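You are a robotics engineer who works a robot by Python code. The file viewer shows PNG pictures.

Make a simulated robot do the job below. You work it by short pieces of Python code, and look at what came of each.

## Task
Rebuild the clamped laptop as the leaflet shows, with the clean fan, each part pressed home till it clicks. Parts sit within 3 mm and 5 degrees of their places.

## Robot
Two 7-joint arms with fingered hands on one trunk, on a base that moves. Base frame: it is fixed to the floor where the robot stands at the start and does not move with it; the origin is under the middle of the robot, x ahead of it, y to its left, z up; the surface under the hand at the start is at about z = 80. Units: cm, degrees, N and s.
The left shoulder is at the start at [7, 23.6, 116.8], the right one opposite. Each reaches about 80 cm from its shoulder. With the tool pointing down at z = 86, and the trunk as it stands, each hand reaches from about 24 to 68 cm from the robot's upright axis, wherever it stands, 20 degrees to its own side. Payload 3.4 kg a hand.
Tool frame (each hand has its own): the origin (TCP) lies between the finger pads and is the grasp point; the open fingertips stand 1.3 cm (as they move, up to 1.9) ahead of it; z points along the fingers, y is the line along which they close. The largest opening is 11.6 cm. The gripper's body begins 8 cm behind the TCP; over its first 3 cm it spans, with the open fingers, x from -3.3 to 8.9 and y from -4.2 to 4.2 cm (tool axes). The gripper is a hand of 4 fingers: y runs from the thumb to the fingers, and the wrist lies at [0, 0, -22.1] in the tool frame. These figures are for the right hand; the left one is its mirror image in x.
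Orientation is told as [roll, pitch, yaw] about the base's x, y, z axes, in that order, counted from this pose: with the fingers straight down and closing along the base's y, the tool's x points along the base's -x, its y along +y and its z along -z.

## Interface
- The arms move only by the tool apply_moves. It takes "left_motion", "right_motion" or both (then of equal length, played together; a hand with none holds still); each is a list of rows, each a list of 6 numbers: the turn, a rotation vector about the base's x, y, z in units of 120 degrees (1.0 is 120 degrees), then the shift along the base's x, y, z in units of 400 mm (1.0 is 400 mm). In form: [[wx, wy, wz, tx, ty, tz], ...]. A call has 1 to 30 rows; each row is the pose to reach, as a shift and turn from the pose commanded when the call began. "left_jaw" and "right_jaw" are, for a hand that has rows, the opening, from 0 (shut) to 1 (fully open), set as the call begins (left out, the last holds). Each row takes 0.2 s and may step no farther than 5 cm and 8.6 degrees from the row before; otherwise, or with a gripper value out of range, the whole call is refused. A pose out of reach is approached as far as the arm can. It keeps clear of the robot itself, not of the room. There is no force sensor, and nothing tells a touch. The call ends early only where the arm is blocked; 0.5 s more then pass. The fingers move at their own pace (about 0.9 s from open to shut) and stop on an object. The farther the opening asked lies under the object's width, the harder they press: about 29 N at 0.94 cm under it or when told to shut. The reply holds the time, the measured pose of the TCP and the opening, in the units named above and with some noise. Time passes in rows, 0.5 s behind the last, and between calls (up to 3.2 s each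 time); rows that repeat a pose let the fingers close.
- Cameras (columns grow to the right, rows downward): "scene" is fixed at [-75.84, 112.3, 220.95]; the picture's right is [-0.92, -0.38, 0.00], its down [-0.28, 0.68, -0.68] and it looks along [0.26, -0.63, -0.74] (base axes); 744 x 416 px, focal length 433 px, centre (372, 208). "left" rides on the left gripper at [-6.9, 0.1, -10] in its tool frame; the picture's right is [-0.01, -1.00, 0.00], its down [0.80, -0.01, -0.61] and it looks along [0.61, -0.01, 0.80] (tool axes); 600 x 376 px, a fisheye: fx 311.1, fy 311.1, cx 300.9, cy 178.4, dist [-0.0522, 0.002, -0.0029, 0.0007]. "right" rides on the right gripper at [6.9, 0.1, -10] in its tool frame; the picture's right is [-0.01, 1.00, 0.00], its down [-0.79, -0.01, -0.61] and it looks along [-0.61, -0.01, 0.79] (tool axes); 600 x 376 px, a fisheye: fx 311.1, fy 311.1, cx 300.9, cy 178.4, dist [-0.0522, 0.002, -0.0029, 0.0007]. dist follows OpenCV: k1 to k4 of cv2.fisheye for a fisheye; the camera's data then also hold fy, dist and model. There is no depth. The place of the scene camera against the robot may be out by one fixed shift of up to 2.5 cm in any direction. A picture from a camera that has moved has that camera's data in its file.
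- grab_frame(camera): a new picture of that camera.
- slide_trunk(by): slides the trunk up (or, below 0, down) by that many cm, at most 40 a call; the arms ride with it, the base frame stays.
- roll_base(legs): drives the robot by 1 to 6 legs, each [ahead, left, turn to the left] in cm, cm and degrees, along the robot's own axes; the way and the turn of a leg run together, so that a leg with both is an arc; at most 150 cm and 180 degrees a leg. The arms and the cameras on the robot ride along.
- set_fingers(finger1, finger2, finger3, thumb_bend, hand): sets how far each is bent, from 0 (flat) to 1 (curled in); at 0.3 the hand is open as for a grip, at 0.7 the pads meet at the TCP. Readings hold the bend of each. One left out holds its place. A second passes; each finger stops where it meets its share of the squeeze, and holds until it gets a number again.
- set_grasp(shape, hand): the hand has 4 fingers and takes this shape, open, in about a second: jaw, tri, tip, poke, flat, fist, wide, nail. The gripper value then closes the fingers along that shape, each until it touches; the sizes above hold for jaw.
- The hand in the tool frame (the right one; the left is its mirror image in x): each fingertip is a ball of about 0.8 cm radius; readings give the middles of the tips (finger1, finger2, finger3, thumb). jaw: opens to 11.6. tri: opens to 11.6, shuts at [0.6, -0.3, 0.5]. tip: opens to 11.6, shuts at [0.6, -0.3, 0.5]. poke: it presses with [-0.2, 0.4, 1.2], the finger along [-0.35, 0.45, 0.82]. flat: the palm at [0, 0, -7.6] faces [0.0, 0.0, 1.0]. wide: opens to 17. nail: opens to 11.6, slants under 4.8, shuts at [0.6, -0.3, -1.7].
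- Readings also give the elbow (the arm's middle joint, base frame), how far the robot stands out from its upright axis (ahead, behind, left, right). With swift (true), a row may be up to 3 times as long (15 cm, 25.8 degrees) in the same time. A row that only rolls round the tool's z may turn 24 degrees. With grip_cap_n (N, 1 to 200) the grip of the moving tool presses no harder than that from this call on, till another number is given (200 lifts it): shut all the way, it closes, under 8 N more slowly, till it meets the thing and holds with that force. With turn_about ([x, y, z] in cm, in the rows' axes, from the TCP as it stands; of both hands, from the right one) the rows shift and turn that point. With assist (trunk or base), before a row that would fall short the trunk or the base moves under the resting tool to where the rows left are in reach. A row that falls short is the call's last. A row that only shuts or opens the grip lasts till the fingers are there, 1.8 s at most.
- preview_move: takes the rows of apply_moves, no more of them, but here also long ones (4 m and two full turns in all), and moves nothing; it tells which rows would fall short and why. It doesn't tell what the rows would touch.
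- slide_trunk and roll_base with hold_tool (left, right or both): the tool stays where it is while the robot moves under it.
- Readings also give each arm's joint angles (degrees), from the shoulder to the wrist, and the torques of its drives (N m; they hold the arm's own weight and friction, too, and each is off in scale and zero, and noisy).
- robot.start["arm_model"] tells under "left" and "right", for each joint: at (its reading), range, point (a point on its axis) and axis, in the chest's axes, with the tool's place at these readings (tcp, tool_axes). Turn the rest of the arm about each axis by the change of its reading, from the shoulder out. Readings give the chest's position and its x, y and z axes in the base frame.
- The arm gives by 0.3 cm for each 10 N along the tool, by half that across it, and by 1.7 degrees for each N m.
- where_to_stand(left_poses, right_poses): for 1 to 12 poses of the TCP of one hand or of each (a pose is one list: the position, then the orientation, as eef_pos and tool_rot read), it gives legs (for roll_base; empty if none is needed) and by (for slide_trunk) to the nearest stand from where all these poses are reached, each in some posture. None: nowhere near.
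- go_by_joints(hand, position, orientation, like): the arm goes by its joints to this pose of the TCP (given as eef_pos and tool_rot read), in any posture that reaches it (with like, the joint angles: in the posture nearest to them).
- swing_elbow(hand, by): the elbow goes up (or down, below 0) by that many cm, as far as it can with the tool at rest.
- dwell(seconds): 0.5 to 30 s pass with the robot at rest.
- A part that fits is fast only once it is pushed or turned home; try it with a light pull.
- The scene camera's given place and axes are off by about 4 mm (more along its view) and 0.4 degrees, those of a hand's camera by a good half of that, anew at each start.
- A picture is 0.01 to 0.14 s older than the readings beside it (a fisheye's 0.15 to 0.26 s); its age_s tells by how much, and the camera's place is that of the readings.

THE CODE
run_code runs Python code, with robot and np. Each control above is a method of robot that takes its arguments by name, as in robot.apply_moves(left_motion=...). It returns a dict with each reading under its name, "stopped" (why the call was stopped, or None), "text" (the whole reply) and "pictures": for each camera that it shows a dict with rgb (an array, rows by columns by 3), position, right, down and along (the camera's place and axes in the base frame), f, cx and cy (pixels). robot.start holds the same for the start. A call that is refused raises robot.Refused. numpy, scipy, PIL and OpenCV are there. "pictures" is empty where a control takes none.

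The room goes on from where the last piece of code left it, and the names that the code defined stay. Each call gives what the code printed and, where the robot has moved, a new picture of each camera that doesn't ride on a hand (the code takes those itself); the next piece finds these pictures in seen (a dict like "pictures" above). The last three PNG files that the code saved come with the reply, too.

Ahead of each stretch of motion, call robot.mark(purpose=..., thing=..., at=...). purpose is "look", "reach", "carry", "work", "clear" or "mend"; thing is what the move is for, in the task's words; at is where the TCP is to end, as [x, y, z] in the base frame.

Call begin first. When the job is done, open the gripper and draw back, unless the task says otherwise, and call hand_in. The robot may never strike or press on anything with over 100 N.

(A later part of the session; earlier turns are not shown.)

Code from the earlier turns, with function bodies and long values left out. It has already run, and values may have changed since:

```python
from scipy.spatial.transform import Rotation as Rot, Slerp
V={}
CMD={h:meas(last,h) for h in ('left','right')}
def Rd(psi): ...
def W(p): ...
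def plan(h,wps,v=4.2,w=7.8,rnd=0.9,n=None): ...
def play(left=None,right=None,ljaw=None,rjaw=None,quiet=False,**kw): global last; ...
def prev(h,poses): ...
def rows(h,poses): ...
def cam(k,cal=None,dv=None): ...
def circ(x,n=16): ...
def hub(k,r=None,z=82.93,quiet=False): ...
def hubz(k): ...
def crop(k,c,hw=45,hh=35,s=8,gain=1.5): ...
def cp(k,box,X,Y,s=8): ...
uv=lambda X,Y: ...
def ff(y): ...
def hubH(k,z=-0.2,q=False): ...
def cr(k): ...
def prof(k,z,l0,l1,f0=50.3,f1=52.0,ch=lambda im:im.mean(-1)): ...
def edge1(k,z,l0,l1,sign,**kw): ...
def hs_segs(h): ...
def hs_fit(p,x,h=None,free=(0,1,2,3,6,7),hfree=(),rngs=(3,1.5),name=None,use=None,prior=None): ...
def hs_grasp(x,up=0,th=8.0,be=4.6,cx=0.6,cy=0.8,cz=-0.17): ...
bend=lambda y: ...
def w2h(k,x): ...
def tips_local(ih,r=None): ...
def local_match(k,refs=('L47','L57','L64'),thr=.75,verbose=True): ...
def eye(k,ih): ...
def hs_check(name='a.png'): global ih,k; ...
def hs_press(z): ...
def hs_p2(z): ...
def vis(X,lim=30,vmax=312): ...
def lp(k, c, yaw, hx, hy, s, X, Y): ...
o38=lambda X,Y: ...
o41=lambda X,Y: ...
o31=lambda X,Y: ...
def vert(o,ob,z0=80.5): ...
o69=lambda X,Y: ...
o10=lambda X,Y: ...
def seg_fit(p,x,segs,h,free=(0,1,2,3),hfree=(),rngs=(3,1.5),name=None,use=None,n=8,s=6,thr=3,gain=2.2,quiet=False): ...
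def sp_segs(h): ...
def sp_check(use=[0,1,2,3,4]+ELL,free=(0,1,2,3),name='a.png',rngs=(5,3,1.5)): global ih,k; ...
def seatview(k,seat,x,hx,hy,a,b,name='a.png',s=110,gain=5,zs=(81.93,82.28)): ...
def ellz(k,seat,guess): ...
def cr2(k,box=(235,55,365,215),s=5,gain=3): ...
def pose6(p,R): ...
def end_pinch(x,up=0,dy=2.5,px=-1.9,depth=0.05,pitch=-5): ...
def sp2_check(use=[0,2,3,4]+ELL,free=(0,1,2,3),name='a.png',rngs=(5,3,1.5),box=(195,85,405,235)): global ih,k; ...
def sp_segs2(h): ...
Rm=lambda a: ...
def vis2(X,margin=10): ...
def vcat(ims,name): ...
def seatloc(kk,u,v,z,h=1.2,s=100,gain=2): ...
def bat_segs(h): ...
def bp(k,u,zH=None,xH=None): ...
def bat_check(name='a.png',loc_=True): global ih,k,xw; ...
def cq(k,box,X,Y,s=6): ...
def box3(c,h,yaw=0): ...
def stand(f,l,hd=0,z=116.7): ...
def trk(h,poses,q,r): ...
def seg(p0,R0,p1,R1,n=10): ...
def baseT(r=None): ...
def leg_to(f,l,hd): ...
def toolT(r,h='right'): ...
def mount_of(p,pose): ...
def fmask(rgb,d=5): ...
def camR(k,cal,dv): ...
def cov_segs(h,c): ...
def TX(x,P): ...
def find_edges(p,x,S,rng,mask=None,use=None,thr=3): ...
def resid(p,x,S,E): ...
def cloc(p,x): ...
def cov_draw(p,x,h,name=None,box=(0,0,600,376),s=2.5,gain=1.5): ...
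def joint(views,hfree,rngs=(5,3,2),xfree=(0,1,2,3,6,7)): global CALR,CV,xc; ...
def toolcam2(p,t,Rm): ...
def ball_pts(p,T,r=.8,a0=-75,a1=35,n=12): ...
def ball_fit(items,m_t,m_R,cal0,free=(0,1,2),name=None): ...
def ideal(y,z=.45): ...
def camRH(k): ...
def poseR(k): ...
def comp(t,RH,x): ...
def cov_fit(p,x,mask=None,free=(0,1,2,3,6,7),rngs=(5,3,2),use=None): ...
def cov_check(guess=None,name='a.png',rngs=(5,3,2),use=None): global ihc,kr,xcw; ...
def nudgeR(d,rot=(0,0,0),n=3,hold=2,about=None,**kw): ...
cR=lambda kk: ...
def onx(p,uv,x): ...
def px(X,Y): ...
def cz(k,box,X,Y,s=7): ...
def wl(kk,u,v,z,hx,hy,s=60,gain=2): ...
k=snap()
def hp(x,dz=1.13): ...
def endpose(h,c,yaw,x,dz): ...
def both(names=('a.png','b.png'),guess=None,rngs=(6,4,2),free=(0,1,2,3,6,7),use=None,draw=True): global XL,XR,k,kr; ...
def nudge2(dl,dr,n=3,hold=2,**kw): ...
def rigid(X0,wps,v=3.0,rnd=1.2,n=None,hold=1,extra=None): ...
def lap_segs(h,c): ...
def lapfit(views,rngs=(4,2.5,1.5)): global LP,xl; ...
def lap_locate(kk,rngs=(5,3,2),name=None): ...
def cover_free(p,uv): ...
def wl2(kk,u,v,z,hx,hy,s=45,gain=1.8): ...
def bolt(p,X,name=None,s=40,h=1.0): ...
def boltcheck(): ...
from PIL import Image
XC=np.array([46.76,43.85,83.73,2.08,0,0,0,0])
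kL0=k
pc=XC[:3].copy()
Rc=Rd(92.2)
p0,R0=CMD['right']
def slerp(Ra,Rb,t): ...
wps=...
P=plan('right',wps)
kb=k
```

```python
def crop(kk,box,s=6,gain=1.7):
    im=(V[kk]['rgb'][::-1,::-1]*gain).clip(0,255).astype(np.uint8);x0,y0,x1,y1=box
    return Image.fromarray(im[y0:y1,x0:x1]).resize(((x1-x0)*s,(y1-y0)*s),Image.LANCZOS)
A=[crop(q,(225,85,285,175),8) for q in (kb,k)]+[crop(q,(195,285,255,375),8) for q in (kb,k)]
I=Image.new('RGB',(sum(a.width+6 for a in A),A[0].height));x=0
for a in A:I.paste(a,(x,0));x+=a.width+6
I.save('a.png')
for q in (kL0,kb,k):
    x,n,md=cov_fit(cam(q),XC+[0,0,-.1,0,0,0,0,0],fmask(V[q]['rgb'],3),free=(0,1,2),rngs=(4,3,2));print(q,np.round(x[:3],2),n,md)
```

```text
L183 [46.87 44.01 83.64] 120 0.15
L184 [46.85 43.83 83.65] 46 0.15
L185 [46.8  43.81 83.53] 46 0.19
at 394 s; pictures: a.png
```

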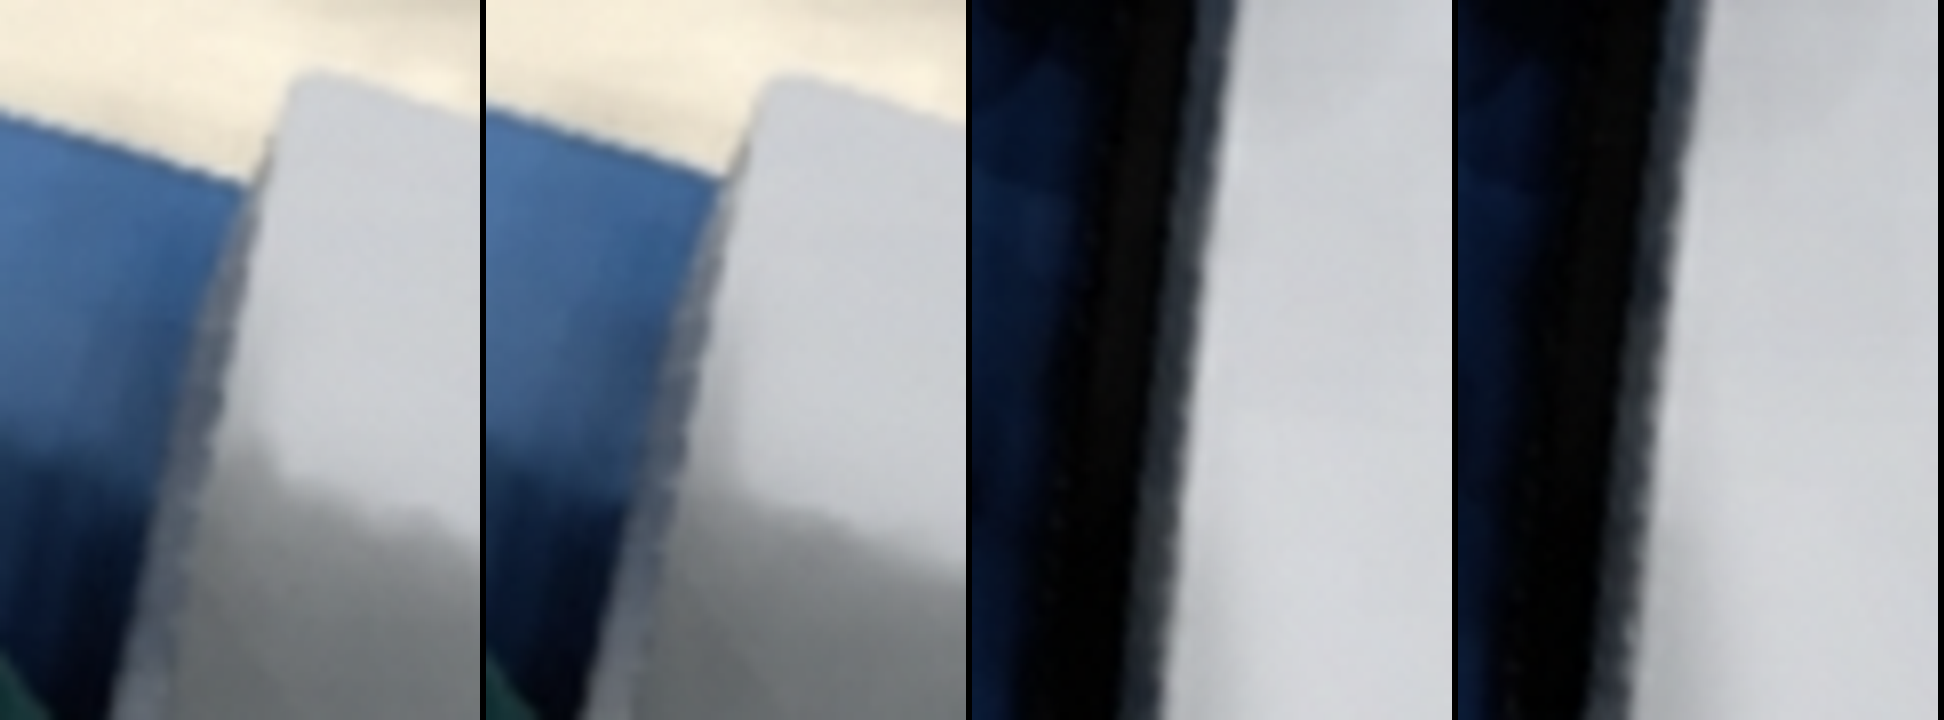

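```python
kp=k
r=nudgeR([0,0,1.5],n=4,hold=1)
both(guess=XC+[0,0,-.1,0,0,0,0,0],rngs=(4,3,2),names=(None,'b.png'))
for q in (kb,kp,k):
    x,n,md=cov_fit(cam(q),XC+[0,0,-.1,0,0,0,0,0],fmask(V[q]['rgb'],3),free=(0,1,2),rngs=(4,3,2));print(q,np.round(x[:3],2),n,md)
def strip(ks,boxes,s=8,name='a.png'):
    A=[crop(q,b,s) for b in boxes for q in ks]
    I=Image.new('RGB',(sum(a.width+6 for a in A),max(a.height for a in A)));x=0
    for a in A:I.paste(a,(x,0));x+=a.width+6
    I.save(name)
strip((kb,kp,k),[(225,85,285,175)])
```

```text
t 395.4 stopped None | posT [47.05 43.78 85.75] rpyT [ 0.   0.4 92.6] w 0.02
  q [79.3, 11.3, -94.7, 89.8, 79.2, -83.5, -102.6] tq [12.96, -0.55, 6.43, 0.96, -0.18, 0.07, 0.1] tips [[1.88, 0.46, 0.54], [-1.87, 0.55, 0.42], [-1.93, -0.52, 0.45], [1.89, -0.39, 0.39]]
  err [ 0.29 -0.07  0.05] [-0.4 -0.   0.4]
L186 tcp [47.99 58.62 85.71] [  23.2   -3.  -177.5] -cmd [-0.09 -0.23  0.02]
left tcp-cmd [-0.09 -0.23  0.02] cover [46.89, 43.76, 83.68, 2.05, -0.58, 1.27] 48 0.18 tips [[-0.16, -5.51, 3.19], [3.46, -5.44, 3.15], [3.37, 1.15, 0.25], [-0.44, 1.22, 0.33]]
right tcp-cmd [ 0.43 -0.06 -0.04] cover [47.03, 43.95, 83.6, 2.15, -0.07, 0.07] 96 0.22 tips [[-0.3, -14.74, 1.52], [-0.42, -15.08, 1.62], [0.65, -15.01, 1.6], [0.55, -14.73, 1.68]]
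L184 [46.85 43.83 83.65] 46 0.15
L185 [46.8  43.81 83.53] 46 0.19
L186 [46.9  43.78 83.59] 42 0.13
at 395 s; pictures: scene, b.png, a.png
```

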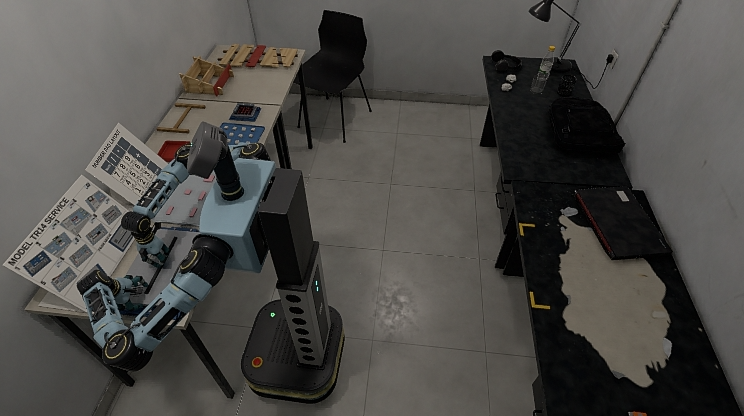

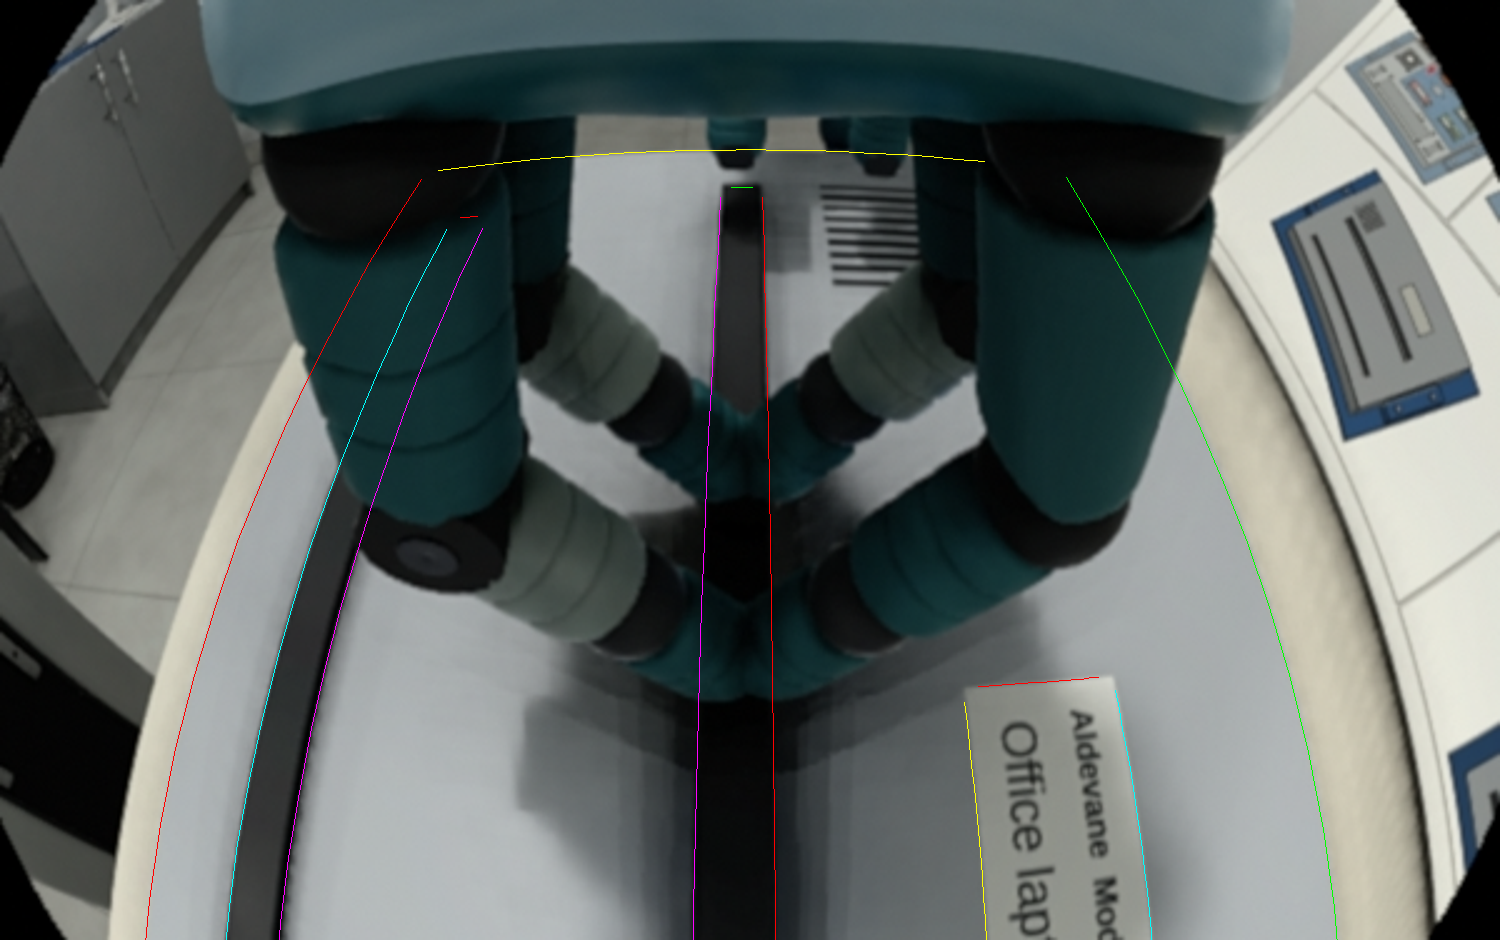

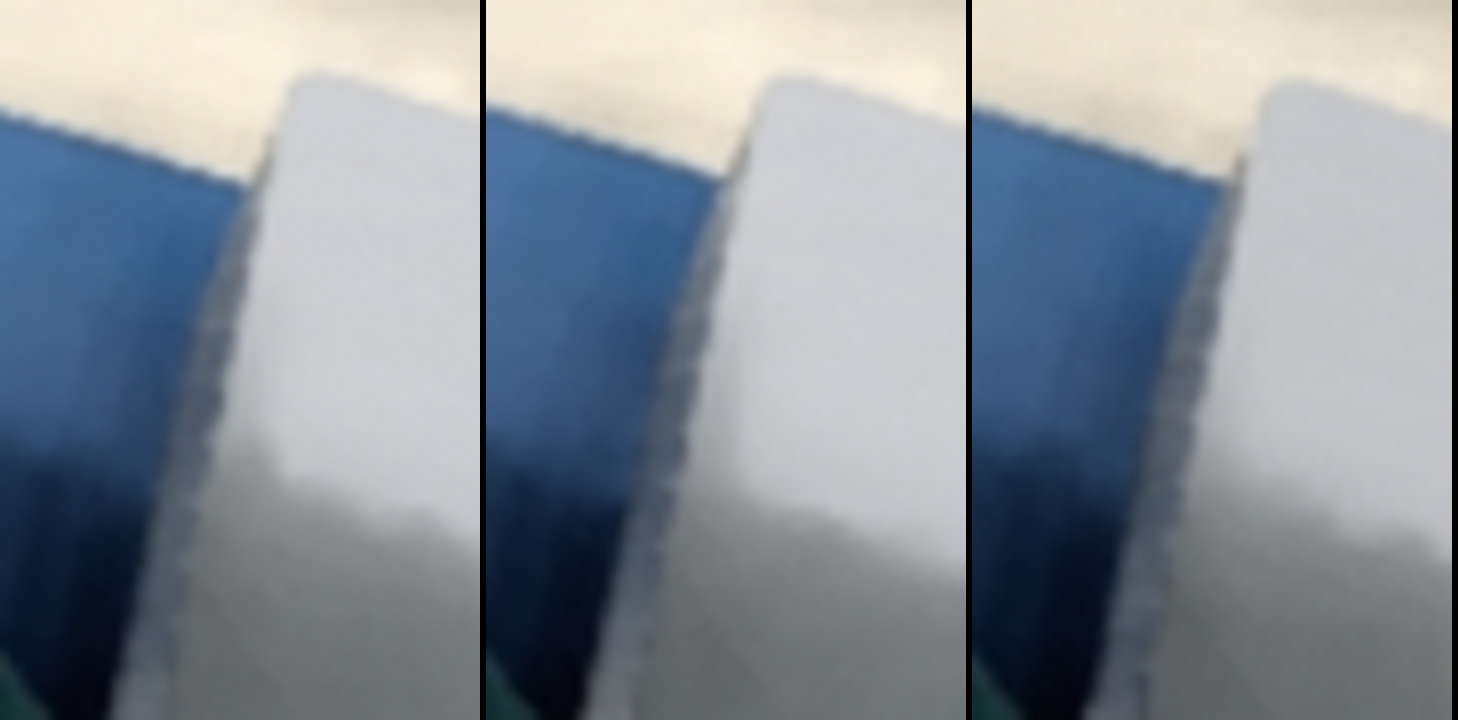

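```python
kq=k
robot.mark(purpose="work",thing="cover",at=list(W(np.array([pc[0],pc[1],84.8]))))
p0,R0=CMD['right']
P=[(p0+[0,0,z],R0) for z in(0,0,-.1,-.4,-.75,-.9,-.9)]
r=play(right=P,rjaw=0.2,grip_cap_n=6)
both(guess=XC+[0,0,-.1,0,0,0,0,0],rngs=(4,3,2),names=(None,'b.png'))
```

```text
t 397.7 stopped None | posT [46.94 43.91 84.86] rpyT [ 0.   0.2 92.6] w 2.37
  q [78.4, 11.0, -95.3, 89.1, 78.4, -82.6, -102.7] tq [12.94, -0.54, 6.16, 0.94, -0.2, 0.08, 0.02] tips [[1.86, 1.9, 0.41], [-1.94, 2.01, 0.52], [-1.89, -1.82, 0.49], [1.89, -2.0, 0.37]]
  err [0.18 0.06 0.06] [-0.2 -0.   0.4]
L187 tcp [47.97 58.62 85.69] [  23.2   -3.  -177.5] -cmd [-0.11 -0.23  0.  ]
left tcp-cmd [-0.11 -0.23  0.  ] cover [46.89, 44.07, 83.61, 1.85, -1.0, 1.24] 81 0.16 tips [[-0.24, -5.84, 3.32], [3.38, -5.75, 3.28], [3.27, 0.86, 0.42], [-0.54, 0.91, 0.51]]
right tcp-cmd [0.34 0.05 0.11] cover [47.0, 43.89, 83.78, 2.03, 0.31, 0.03] 98 0.24 tips [[-1.78, -14.91, 0.73], [-1.92, -14.86, 0.59], [1.91, -14.88, 0.63], [2.12, -14.91, 0.78]]
at 398 s; pictures: scene, b.png
```

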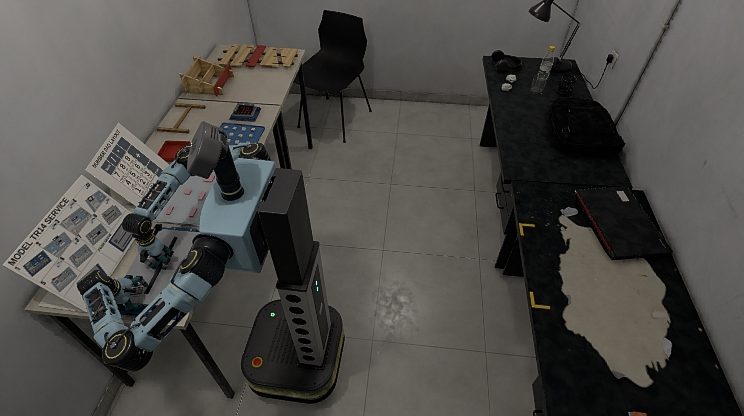

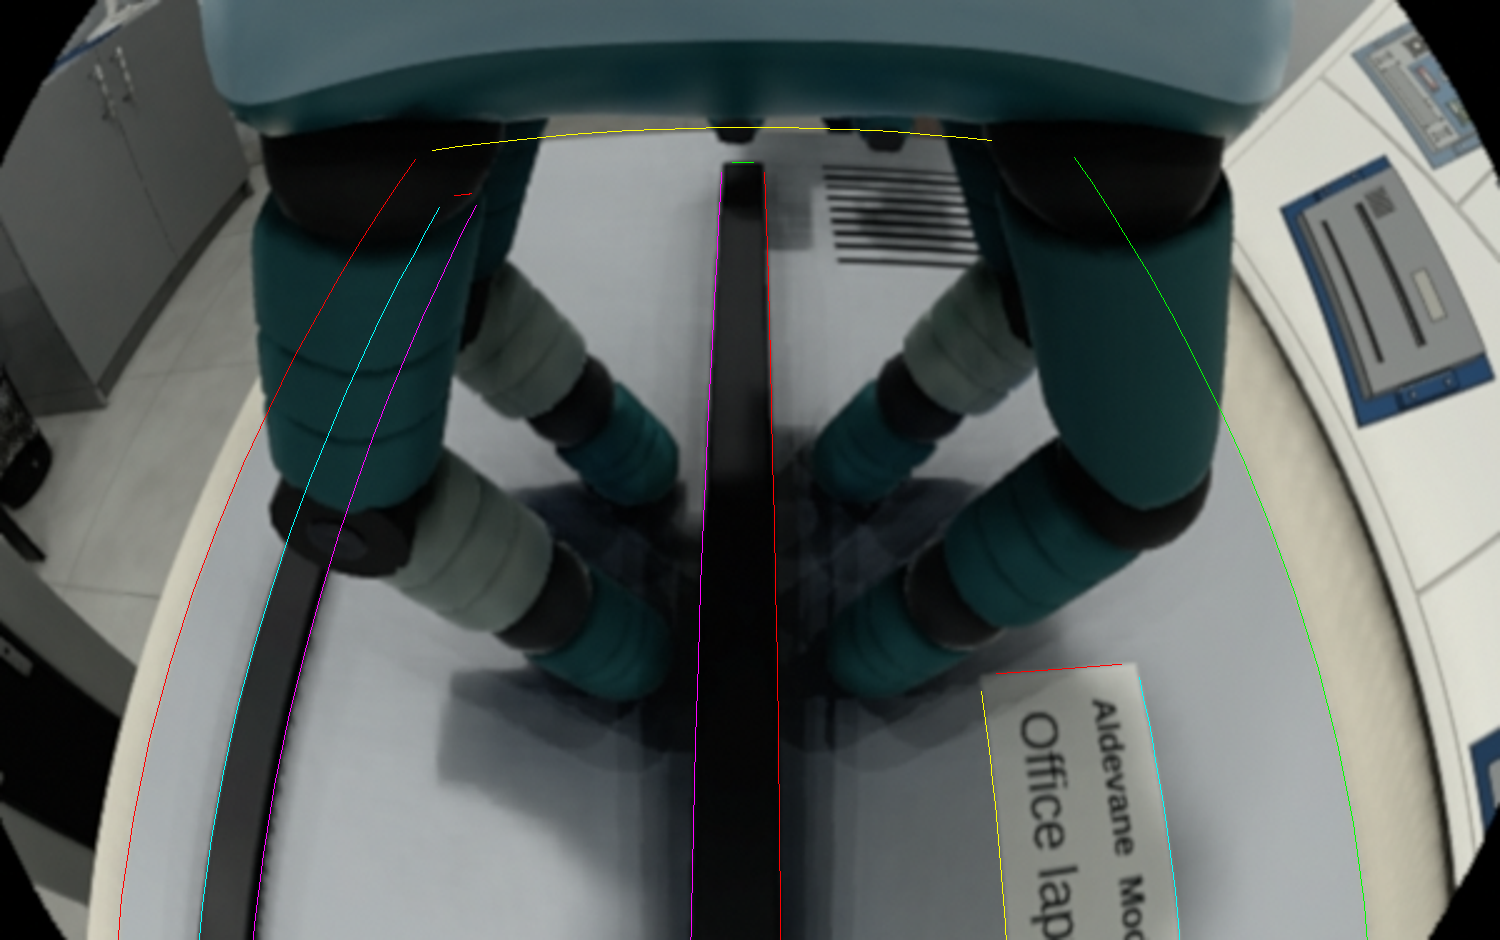

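```python
k0_=k;kr0_=kr;XR0_=XR.copy()
p0,R0=CMD['right']
r=play(right=[(p0,R0)]*4,rjaw=0.0,grip_cap_n=8)
both(guess=XC+[0,0,-.1,0,0,0,0,0],rngs=(4,3,2),names=(None,None));k1_=k;kr1_=kr
r=nudgeR([0,0,.33],n=2,hold=2)
both(guess=XC+[0,0,-.1,0,0,0,0,0],rngs=(4,3,2),names=(None,'b.png'))
strip((kb,k0_,k1_,k),[(225,85,285,175)])
```

```text
t 399.5 stopped None | posT [46.9  43.89 84.84] rpyT [ 0.   0.2 92.6] w 0.87
  q [78.3, 11.0, -95.3, 89.0, 78.4, -82.6, -102.8] tq [13.96, -0.86, 6.36, 0.37, -0.47, 0.04, 0.07] tips [[1.89, 1.39, 0.39], [-1.9, 1.18, 0.39], [-1.83, -1.08, 0.31], [1.88, -0.95, 0.33]]
  err [0.14 0.04 0.04] [-0.2 -0.   0.4]
L188 tcp [47.96 58.62 85.68] [  23.2   -3.  -177.5] -cmd [-0.12 -0.24 -0.  ]
left tcp-cmd [-0.12 -0.24 -0.  ] cover [46.89, 44.05, 83.6, 1.79, -1.11, 1.27] 60 0.16 tips [[-0.26, -5.84, 3.34], [3.36, -5.74, 3.3], [3.24, 0.87, 0.46], [-0.58, 0.92, 0.54]]
right tcp-cmd [0.32 0.02 0.09] cover [47.0, 43.87, 83.79, 2.04, 0.35, 0.06] 92 0.21 tips [[-1.3, -14.88, 0.72], [-1.12, -14.89, 0.69], [1.14, -14.94, 0.78], [1.04, -14.91, 0.79]]
t 400.4 stopped None | posT [47.07 43.81 84.99] rpyT [ 0.1  0.2 92.6] w 0.86
  q [78.5, 11.2, -95.2, 89.3, 78.5, -82.7, -102.8] tq [17.15, 0.79, 8.31, 0.21, -0.82, -0.5, 0.06] tips [[1.92, 1.2, 0.51], [-1.97, 1.31, 0.46], [-1.83, -1.08, 0.31], [1.88, -0.95, 0.33]]
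  err [ 0.31 -0.04 -0.14] [-0.2  0.1  0.4]
L189 tcp [47.98 58.66 85.68] [  23.2   -3.  -177.5] -cmd [-0.1  -0.2  -0.01]
left tcp-cmd [-0.1  -0.2  -0.01] cover [46.92, 43.72, 83.58, 2.0, -0.62, 1.9] 58 0.11 tips [[-0.25, -5.43, 3.27], [3.37, -5.35, 3.27], [3.3, 1.24, 0.36], [-0.51, 1.3, 0.41]]
right tcp-cmd [ 0.3   0.1  -0.16] cover [46.97, 43.99, 83.76, 2.08, 0.29, 0.05] 91 0.22 tips [[-1.09, -14.82, 0.71], [-1.24, -14.86, 0.73], [1.15, -14.98, 0.88], [1.05, -14.88, 0.89]]
at 400 s; pictures: scene, b.png, a.png
```

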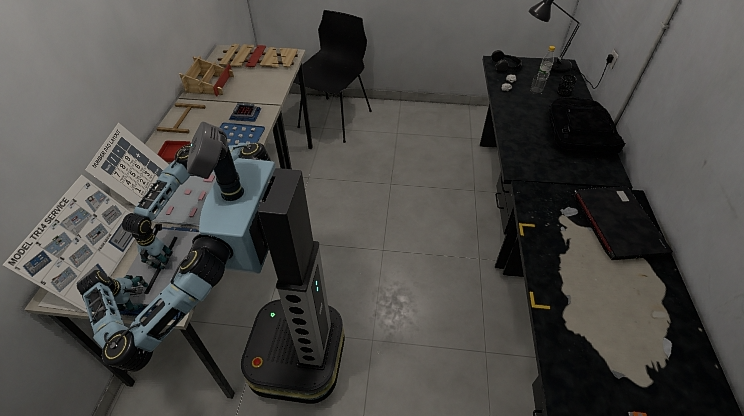

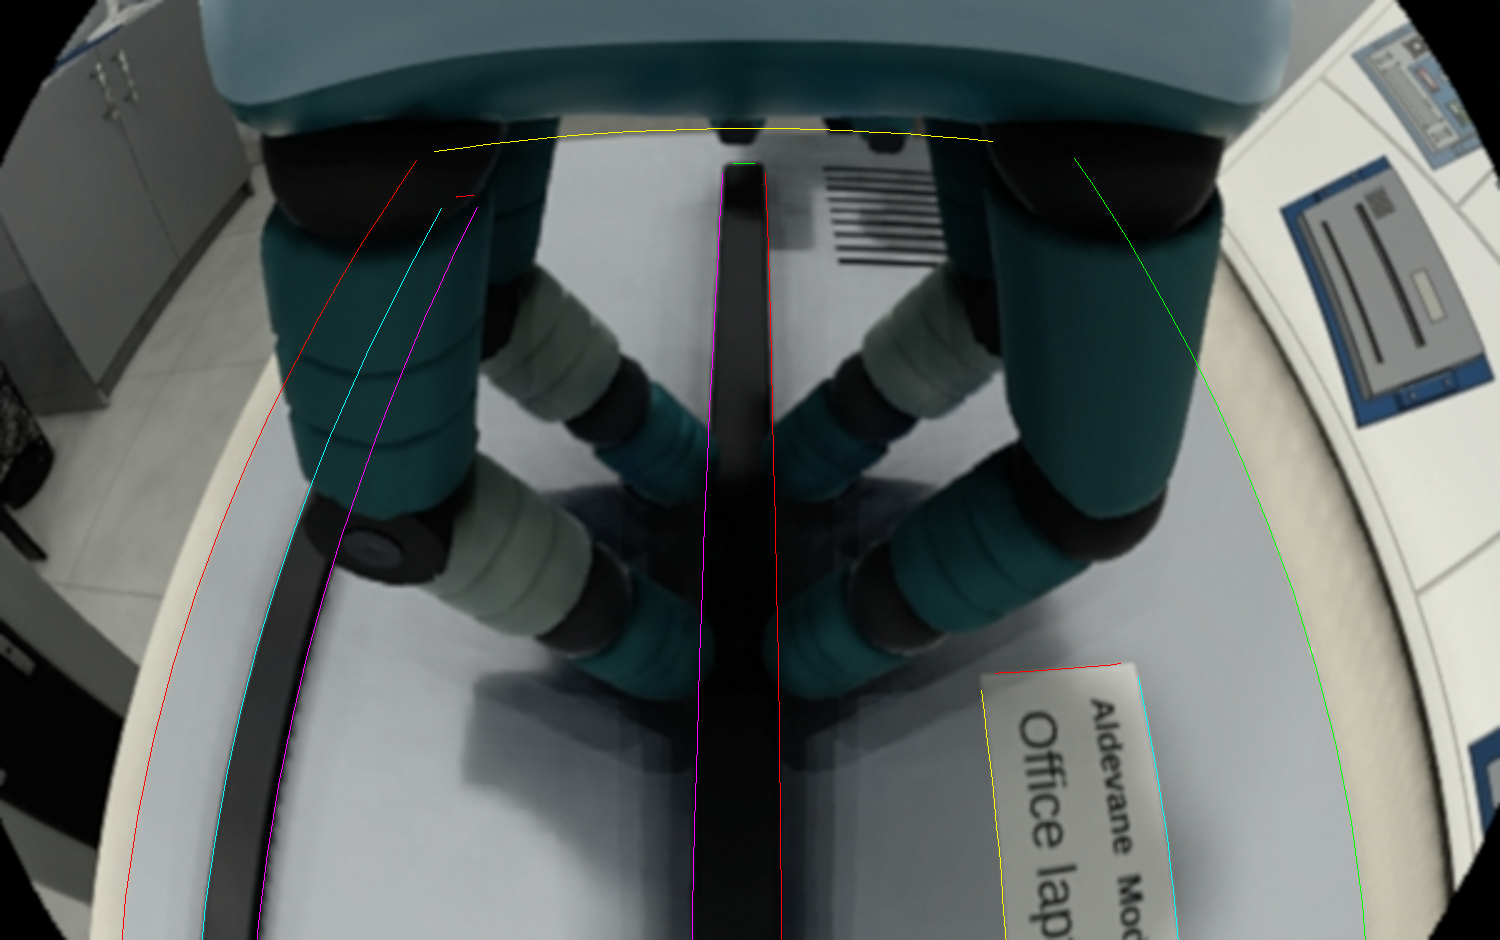

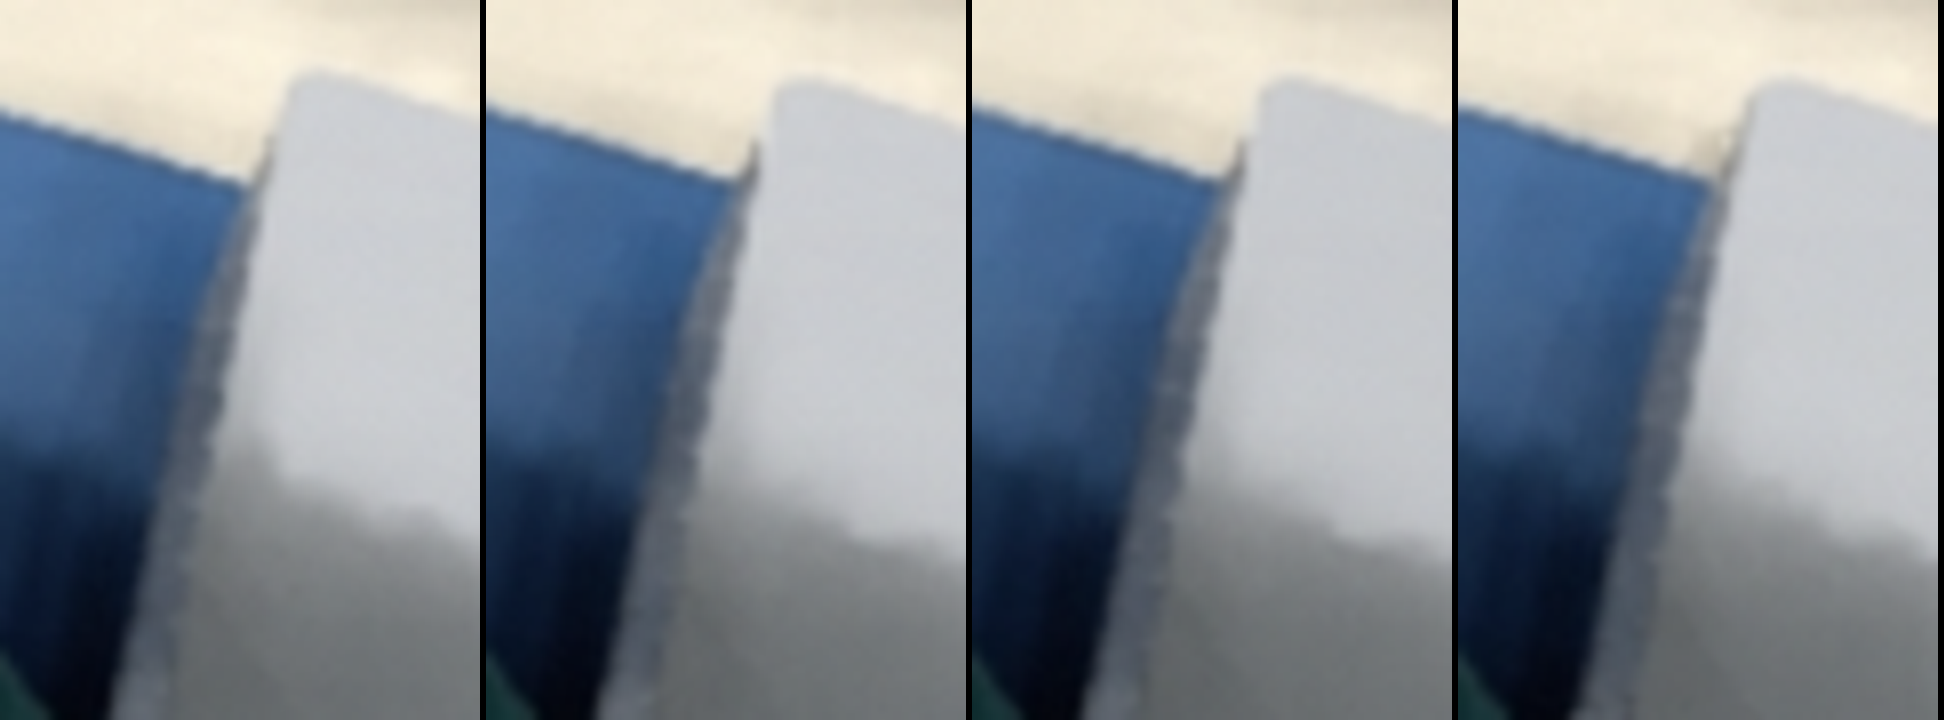

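```python
pl,Rl_=CMD['left'];pr,Rr_=CMD['right']
Ll=[(pl+[0,.4,2.0],Rl_,2.0),(np.array([44.0,60.5,95.0]),slerp(Rl_,Rd(182),.3))]
Lr=[(pr+[0,0,2.5],Rr_,2.0),(np.array([43.5,33.0,95.0]),slerp(Rr_,Rd(2),.3))]
PL=plan('left',Ll);PR=plan('right',Lr);n=max(len(PL),len(PR));PL=plan('left',Ll,n=n);PR=plan('right',Lr,n=n)
PL=[(pl,Rl_)]*2+PL+PL[-1:];PR=[(pr,Rr_)]*2+PR+PR[-1:]
print(robot.preview_move(left_motion=rows('left',PL),right_motion=rows('right',PR))['text'])
robot.mark(purpose="clear",thing="cover",at=list(W(Lr[-1][0])))
r=play(left=PL,right=PR,rjaw=0.6,grip_cap_n=200)
both(guess=XC+[0,0,-.1,0,0,0,0,0],rngs=(6,4,3,2),draw=False);boltcheck()
```

```text
every row is in reach
left fingertips at the last pose, as now bent (base frame): [[27.3, 65.1, 95.5], [31.0, 66.2, 95.5], [28.9, 72.9, 93.4], [25.3, 71.7, 93.5]]
right fingertips at the last pose, as now bent (base frame): [[32.9, 40.9, 94.5], [33.6, 44.6, 94.5], [36.0, 44.2, 94.5], [35.2, 40.5, 94.6]]
t 403.8 stopped None | posT [43.96 60.14 94.95] rpyT [  16.3   -2.  -177.6] w 5.66
  q [64.0, 67.1, -63.0, 123.0, 93.9, -85.2, -34.4] tq [11.89, 1.88, 3.71, 0.84, 0.23, 0.12, -0.08] tips [[-1.8, 3.59, 0.49], [1.82, 3.57, 0.41], [1.87, -3.63, 0.56], [-1.94, -3.73, 0.55]]
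  err [-0.04 -0.36 -0.05] [-0.1 -0.1 -0.2]
t 403.8 stopped None | posT [44.   32.8  94.77] rpyT [ 0.1  0.2 65.5] w 6.89
  q [86.8, 36.1, -86.9, 116.1, 88.1, -92.4, -75.3] tq [12.69, -0.61, 6.08, -0.08, -0.06, -0.09, 0.02] tips [[1.94, 4.25, 0.52], [-1.85, 4.22, 0.52], [-1.87, -4.21, 0.54], [1.88, -4.22, 0.49]]
  err [ 0.5  -0.2  -0.23] [-0.1  0.2  0.4]
L190 tcp [43.85 60.06 94.86] [  16.4   -2.  -177.6] -cmd [-0.15 -0.44 -0.14]
left tcp-cmd [-0.15 -0.44 -0.14] cover [46.81, 43.88, 83.51, 1.99, -0.58, 0.88] 146 0.14 tips [[-4.34, -4.23, 12.02], [-0.72, -4.16, 12.02], [-0.76, 2.73, 9.92], [-4.57, 2.8, 9.97]]
right tcp-cmd [ 0.48 -0.35 -0.17] cover [47.0, 43.73, 83.69, 2.25, 0.21, 0.36] 171 0.18 tips [[-8.18, -6.04, 10.61], [-6.45, -9.42, 10.6], [1.09, -5.65, 10.66], [-0.59, -2.3, 10.72]]
left -3.5 bolt in laptop frame [-3.51 18.6 ] 0.45 in cover frame [-3.59 18.55 -1.01]
left 3.5 bolt in laptop frame [ 3.45 18.61] 0.47 in cover frame [ 3.37 18.57 -1.01]
left cover [0.06 0.05 0.19] end [ 0.08 16.83  0.02] dyaw -0.07
right 3.5 bolt in laptop frame [  3.75 -18.63] 0.48 in cover frame [  3.44 -18.52  -1.19]
right cover [ 0.24 -0.12  0.37] end [  0.29 -16.9    0.31] dyaw 0.19
at 404 s; pictures: scene, a.png, b.png
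```

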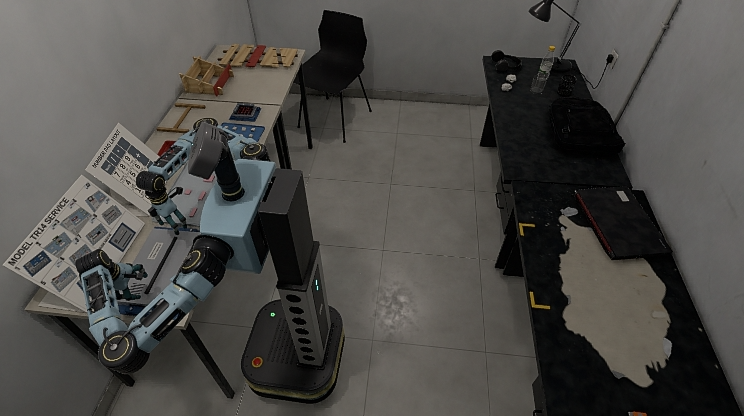

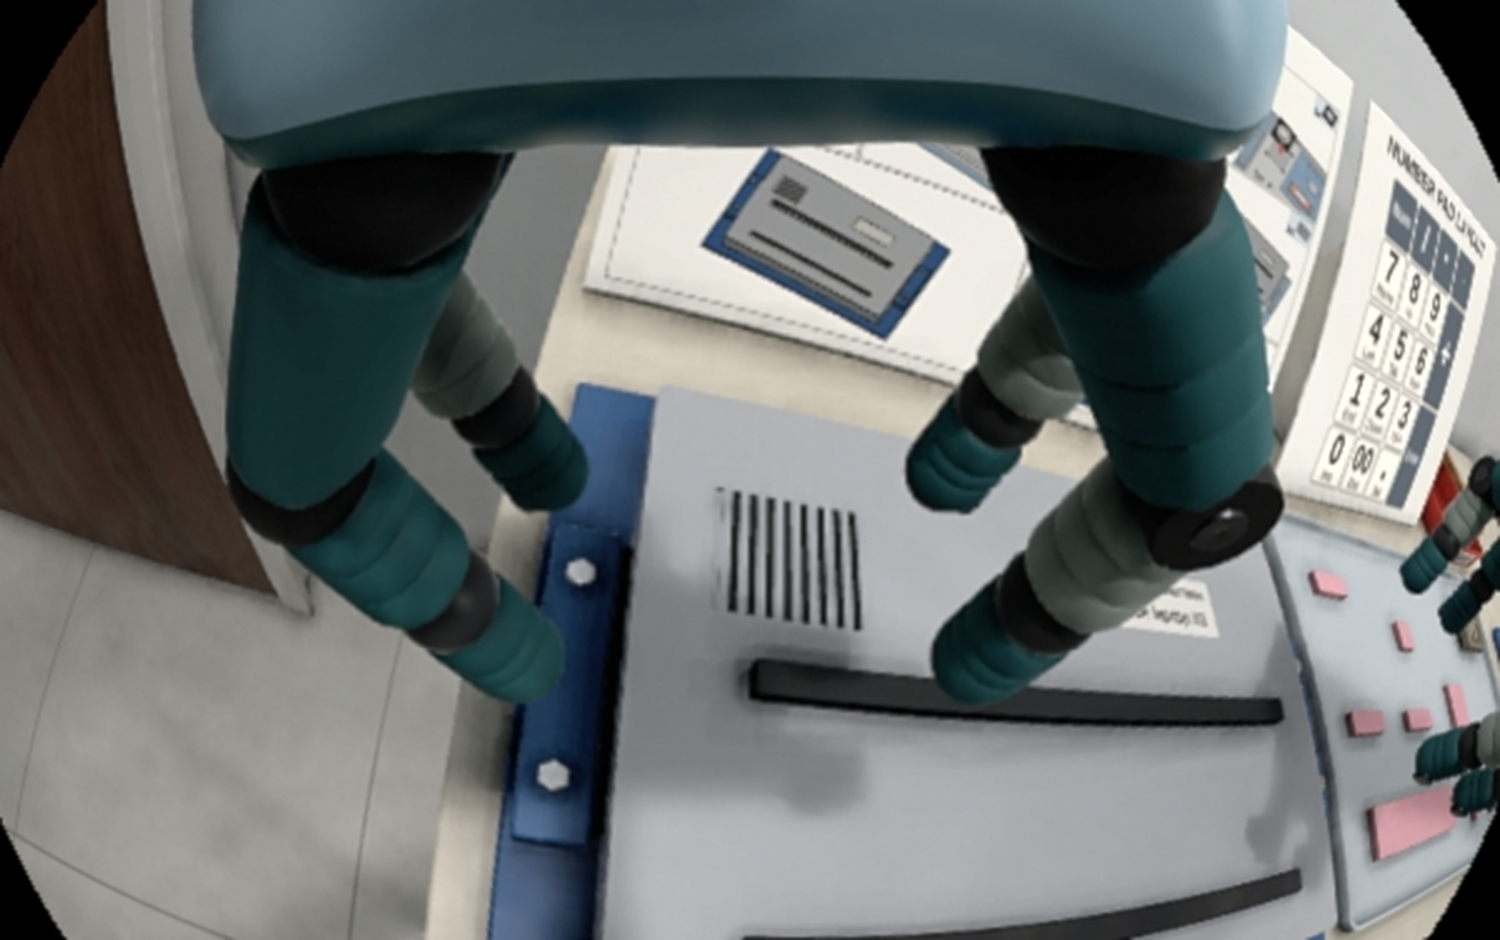

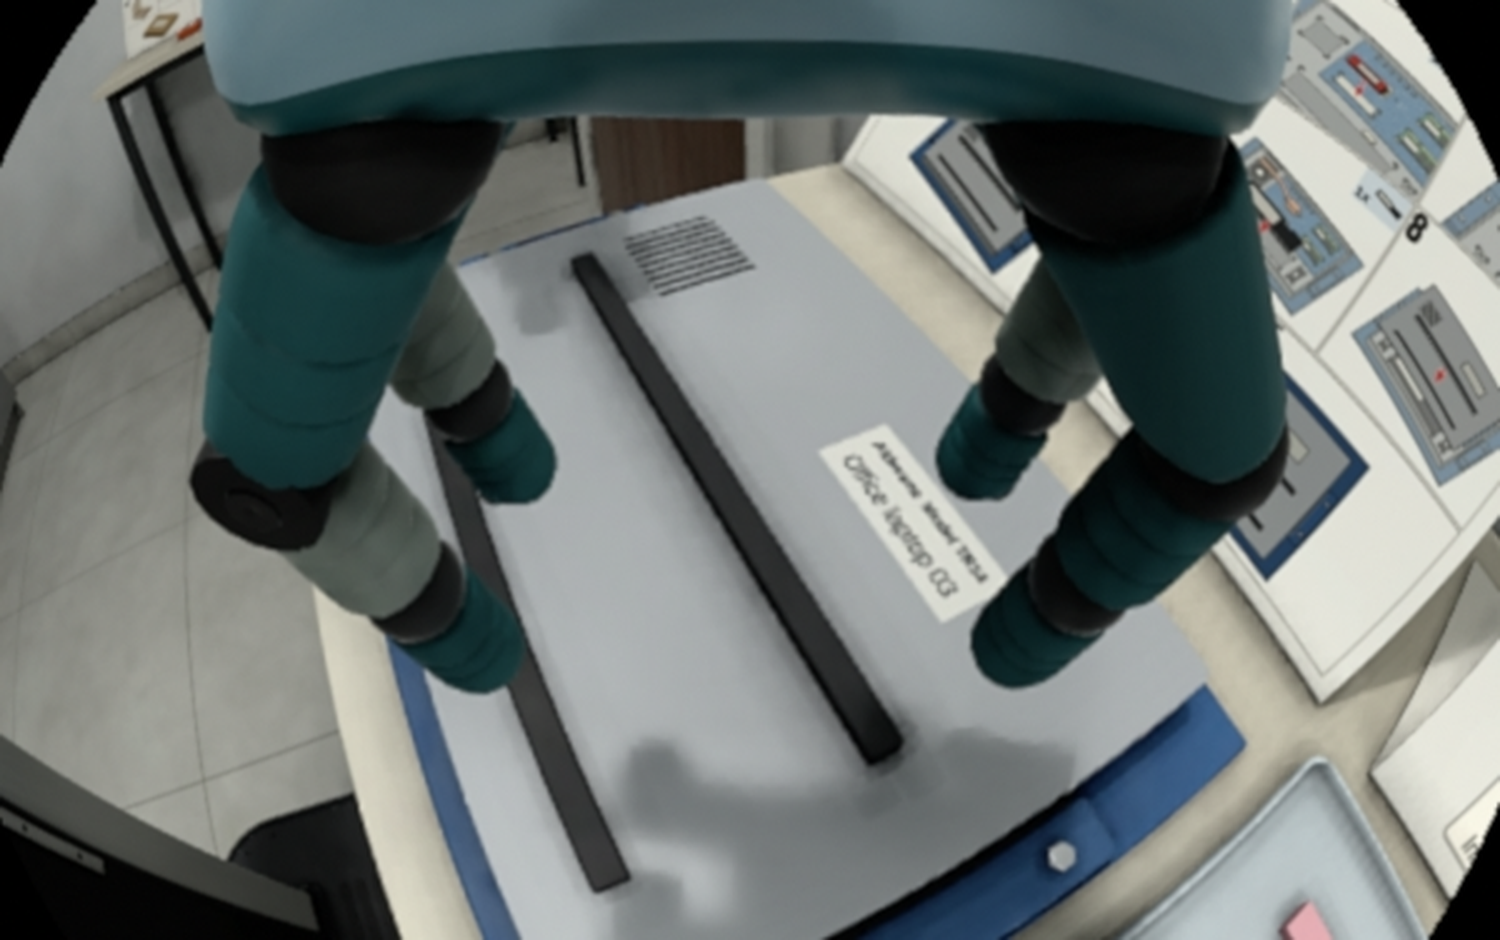

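```python
pl,Rl_=CMD['left'];pr,Rr_=CMD['right']
Ll=[(np.array([36.0,62.0,98.0]),Rl_)]
Lr=[(np.array([35.0,24.0,98.0]),Rd(30))]
PL=plan('left',Ll);PR=plan('right',Lr);n=max(len(PL),len(PR));PL=plan('left',Ll,n=n);PR=plan('right',Lr,n=n)
tx=robot.preview_move(left_motion=rows('left',PL),right_motion=rows('right',PR))['text'];print(tx)
if tx.startswith('every row is in reach'):
    robot.mark(purpose="clear",thing="laptop",at=list(W(Lr[-1][0])))
    r=play(left=PL,right=PR,ljaw=1.0,rjaw=1.0)
    both(guess=XC+[0,0,-.1,0,0,0,0,0],rngs=(6,4,3,2),draw=False);boltcheck()
```

```text
every row is in reach
left fingertips at the last pose, as now bent (base frame): [[19.2, 64.6, 98.5], [22.8, 65.7, 98.5], [20.7, 72.4, 96.4], [17.1, 71.2, 96.5]]
right fingertips at the last pose, as now bent (base frame): [[24.1, 33.5, 97.5], [26.9, 36.1, 97.4], [32.8, 30.0, 97.4], [30.1, 27.3, 97.5]]
t 406.3 stopped None | posT [35.77 61.63 98.25] rpyT [  16.5   -2.1 -177.6] w 11.58
  q [63.4, 84.1, -57.5, 140.6, 103.2, -82.9, -31.9] tq [8.35, 2.23, 3.29, 0.09, 0.2, 0.16, -0.06] tips [[-1.82, 6.56, 0.52], [1.85, 6.57, 0.55], [1.86, -6.65, 0.5], [-1.93, -6.6, 0.43]]
  err [-0.23 -0.37  0.25] [-0.3  0.  -0.1]
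t 406.3 stopped None | posT [35.18 23.82 97.81] rpyT [-0.1  0.1 30.5] w 11.58
  q [88.1, 61.2, -81.0, 141.9, 95.1, -95.4, -39.2] tq [8.17, -0.53, 4.89, -0.62, -0.13, 0.0, 0.09] tips [[1.8, 6.6, 0.42], [-1.93, 6.61, 0.52], [-1.9, -6.48, 0.56], [1.92, -6.63, 0.56]]
  err [ 0.18 -0.18 -0.19] [-0.1  0.   0.5]
L191 tcp [35.71 61.69 98.14] [  16.5   -2.1 -177.6] -cmd [-0.29 -0.31  0.14]
left tcp-cmd [-0.29 -0.31  0.14] cover [46.78, 43.94, 83.8, 2.34, 0.24, 1.18] 154 0.11 tips [[-12.42, -4.98, 15.46], [-8.75, -5.0, 15.38], [-8.81, 7.68, 11.62], [-12.59, 7.65, 11.76]]
right tcp-cmd [ 0.15 -0.17 -0.19] cover [46.87, 43.88, 83.5, 1.99, -0.12, 0.15] 124 0.09 tips [[-17.17, -2.07, 13.78], [-13.89, -3.85, 13.69], [-7.7, 7.68, 13.71], [-10.99, 9.63, 13.7]]
left -3.5 bolt in laptop frame [-3.44 18.54] 0.46 in cover frame [-3.37 18.45 -1.3 ]
left 3.5 bolt in laptop frame [ 3.58 18.55] 0.47 in cover frame [ 3.64 18.43 -1.3 ]
left cover [0.03 0.11 0.49] end [-0.06 16.89  0.56] dyaw 0.28
right -3.5 bolt in laptop frame [ -3.55 -18.53] 0.46 in cover frame [ -3.65 -18.57  -1.  ]
right 3.5 bolt in laptop frame [  3.44 -18.54] 0.48 in cover frame [  3.34 -18.58  -1.  ]
right cover [0.12 0.04 0.19] end [  0.1  -16.75   0.22] dyaw -0.07
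at 406 s; pictures: scene, a.png, b.png
```

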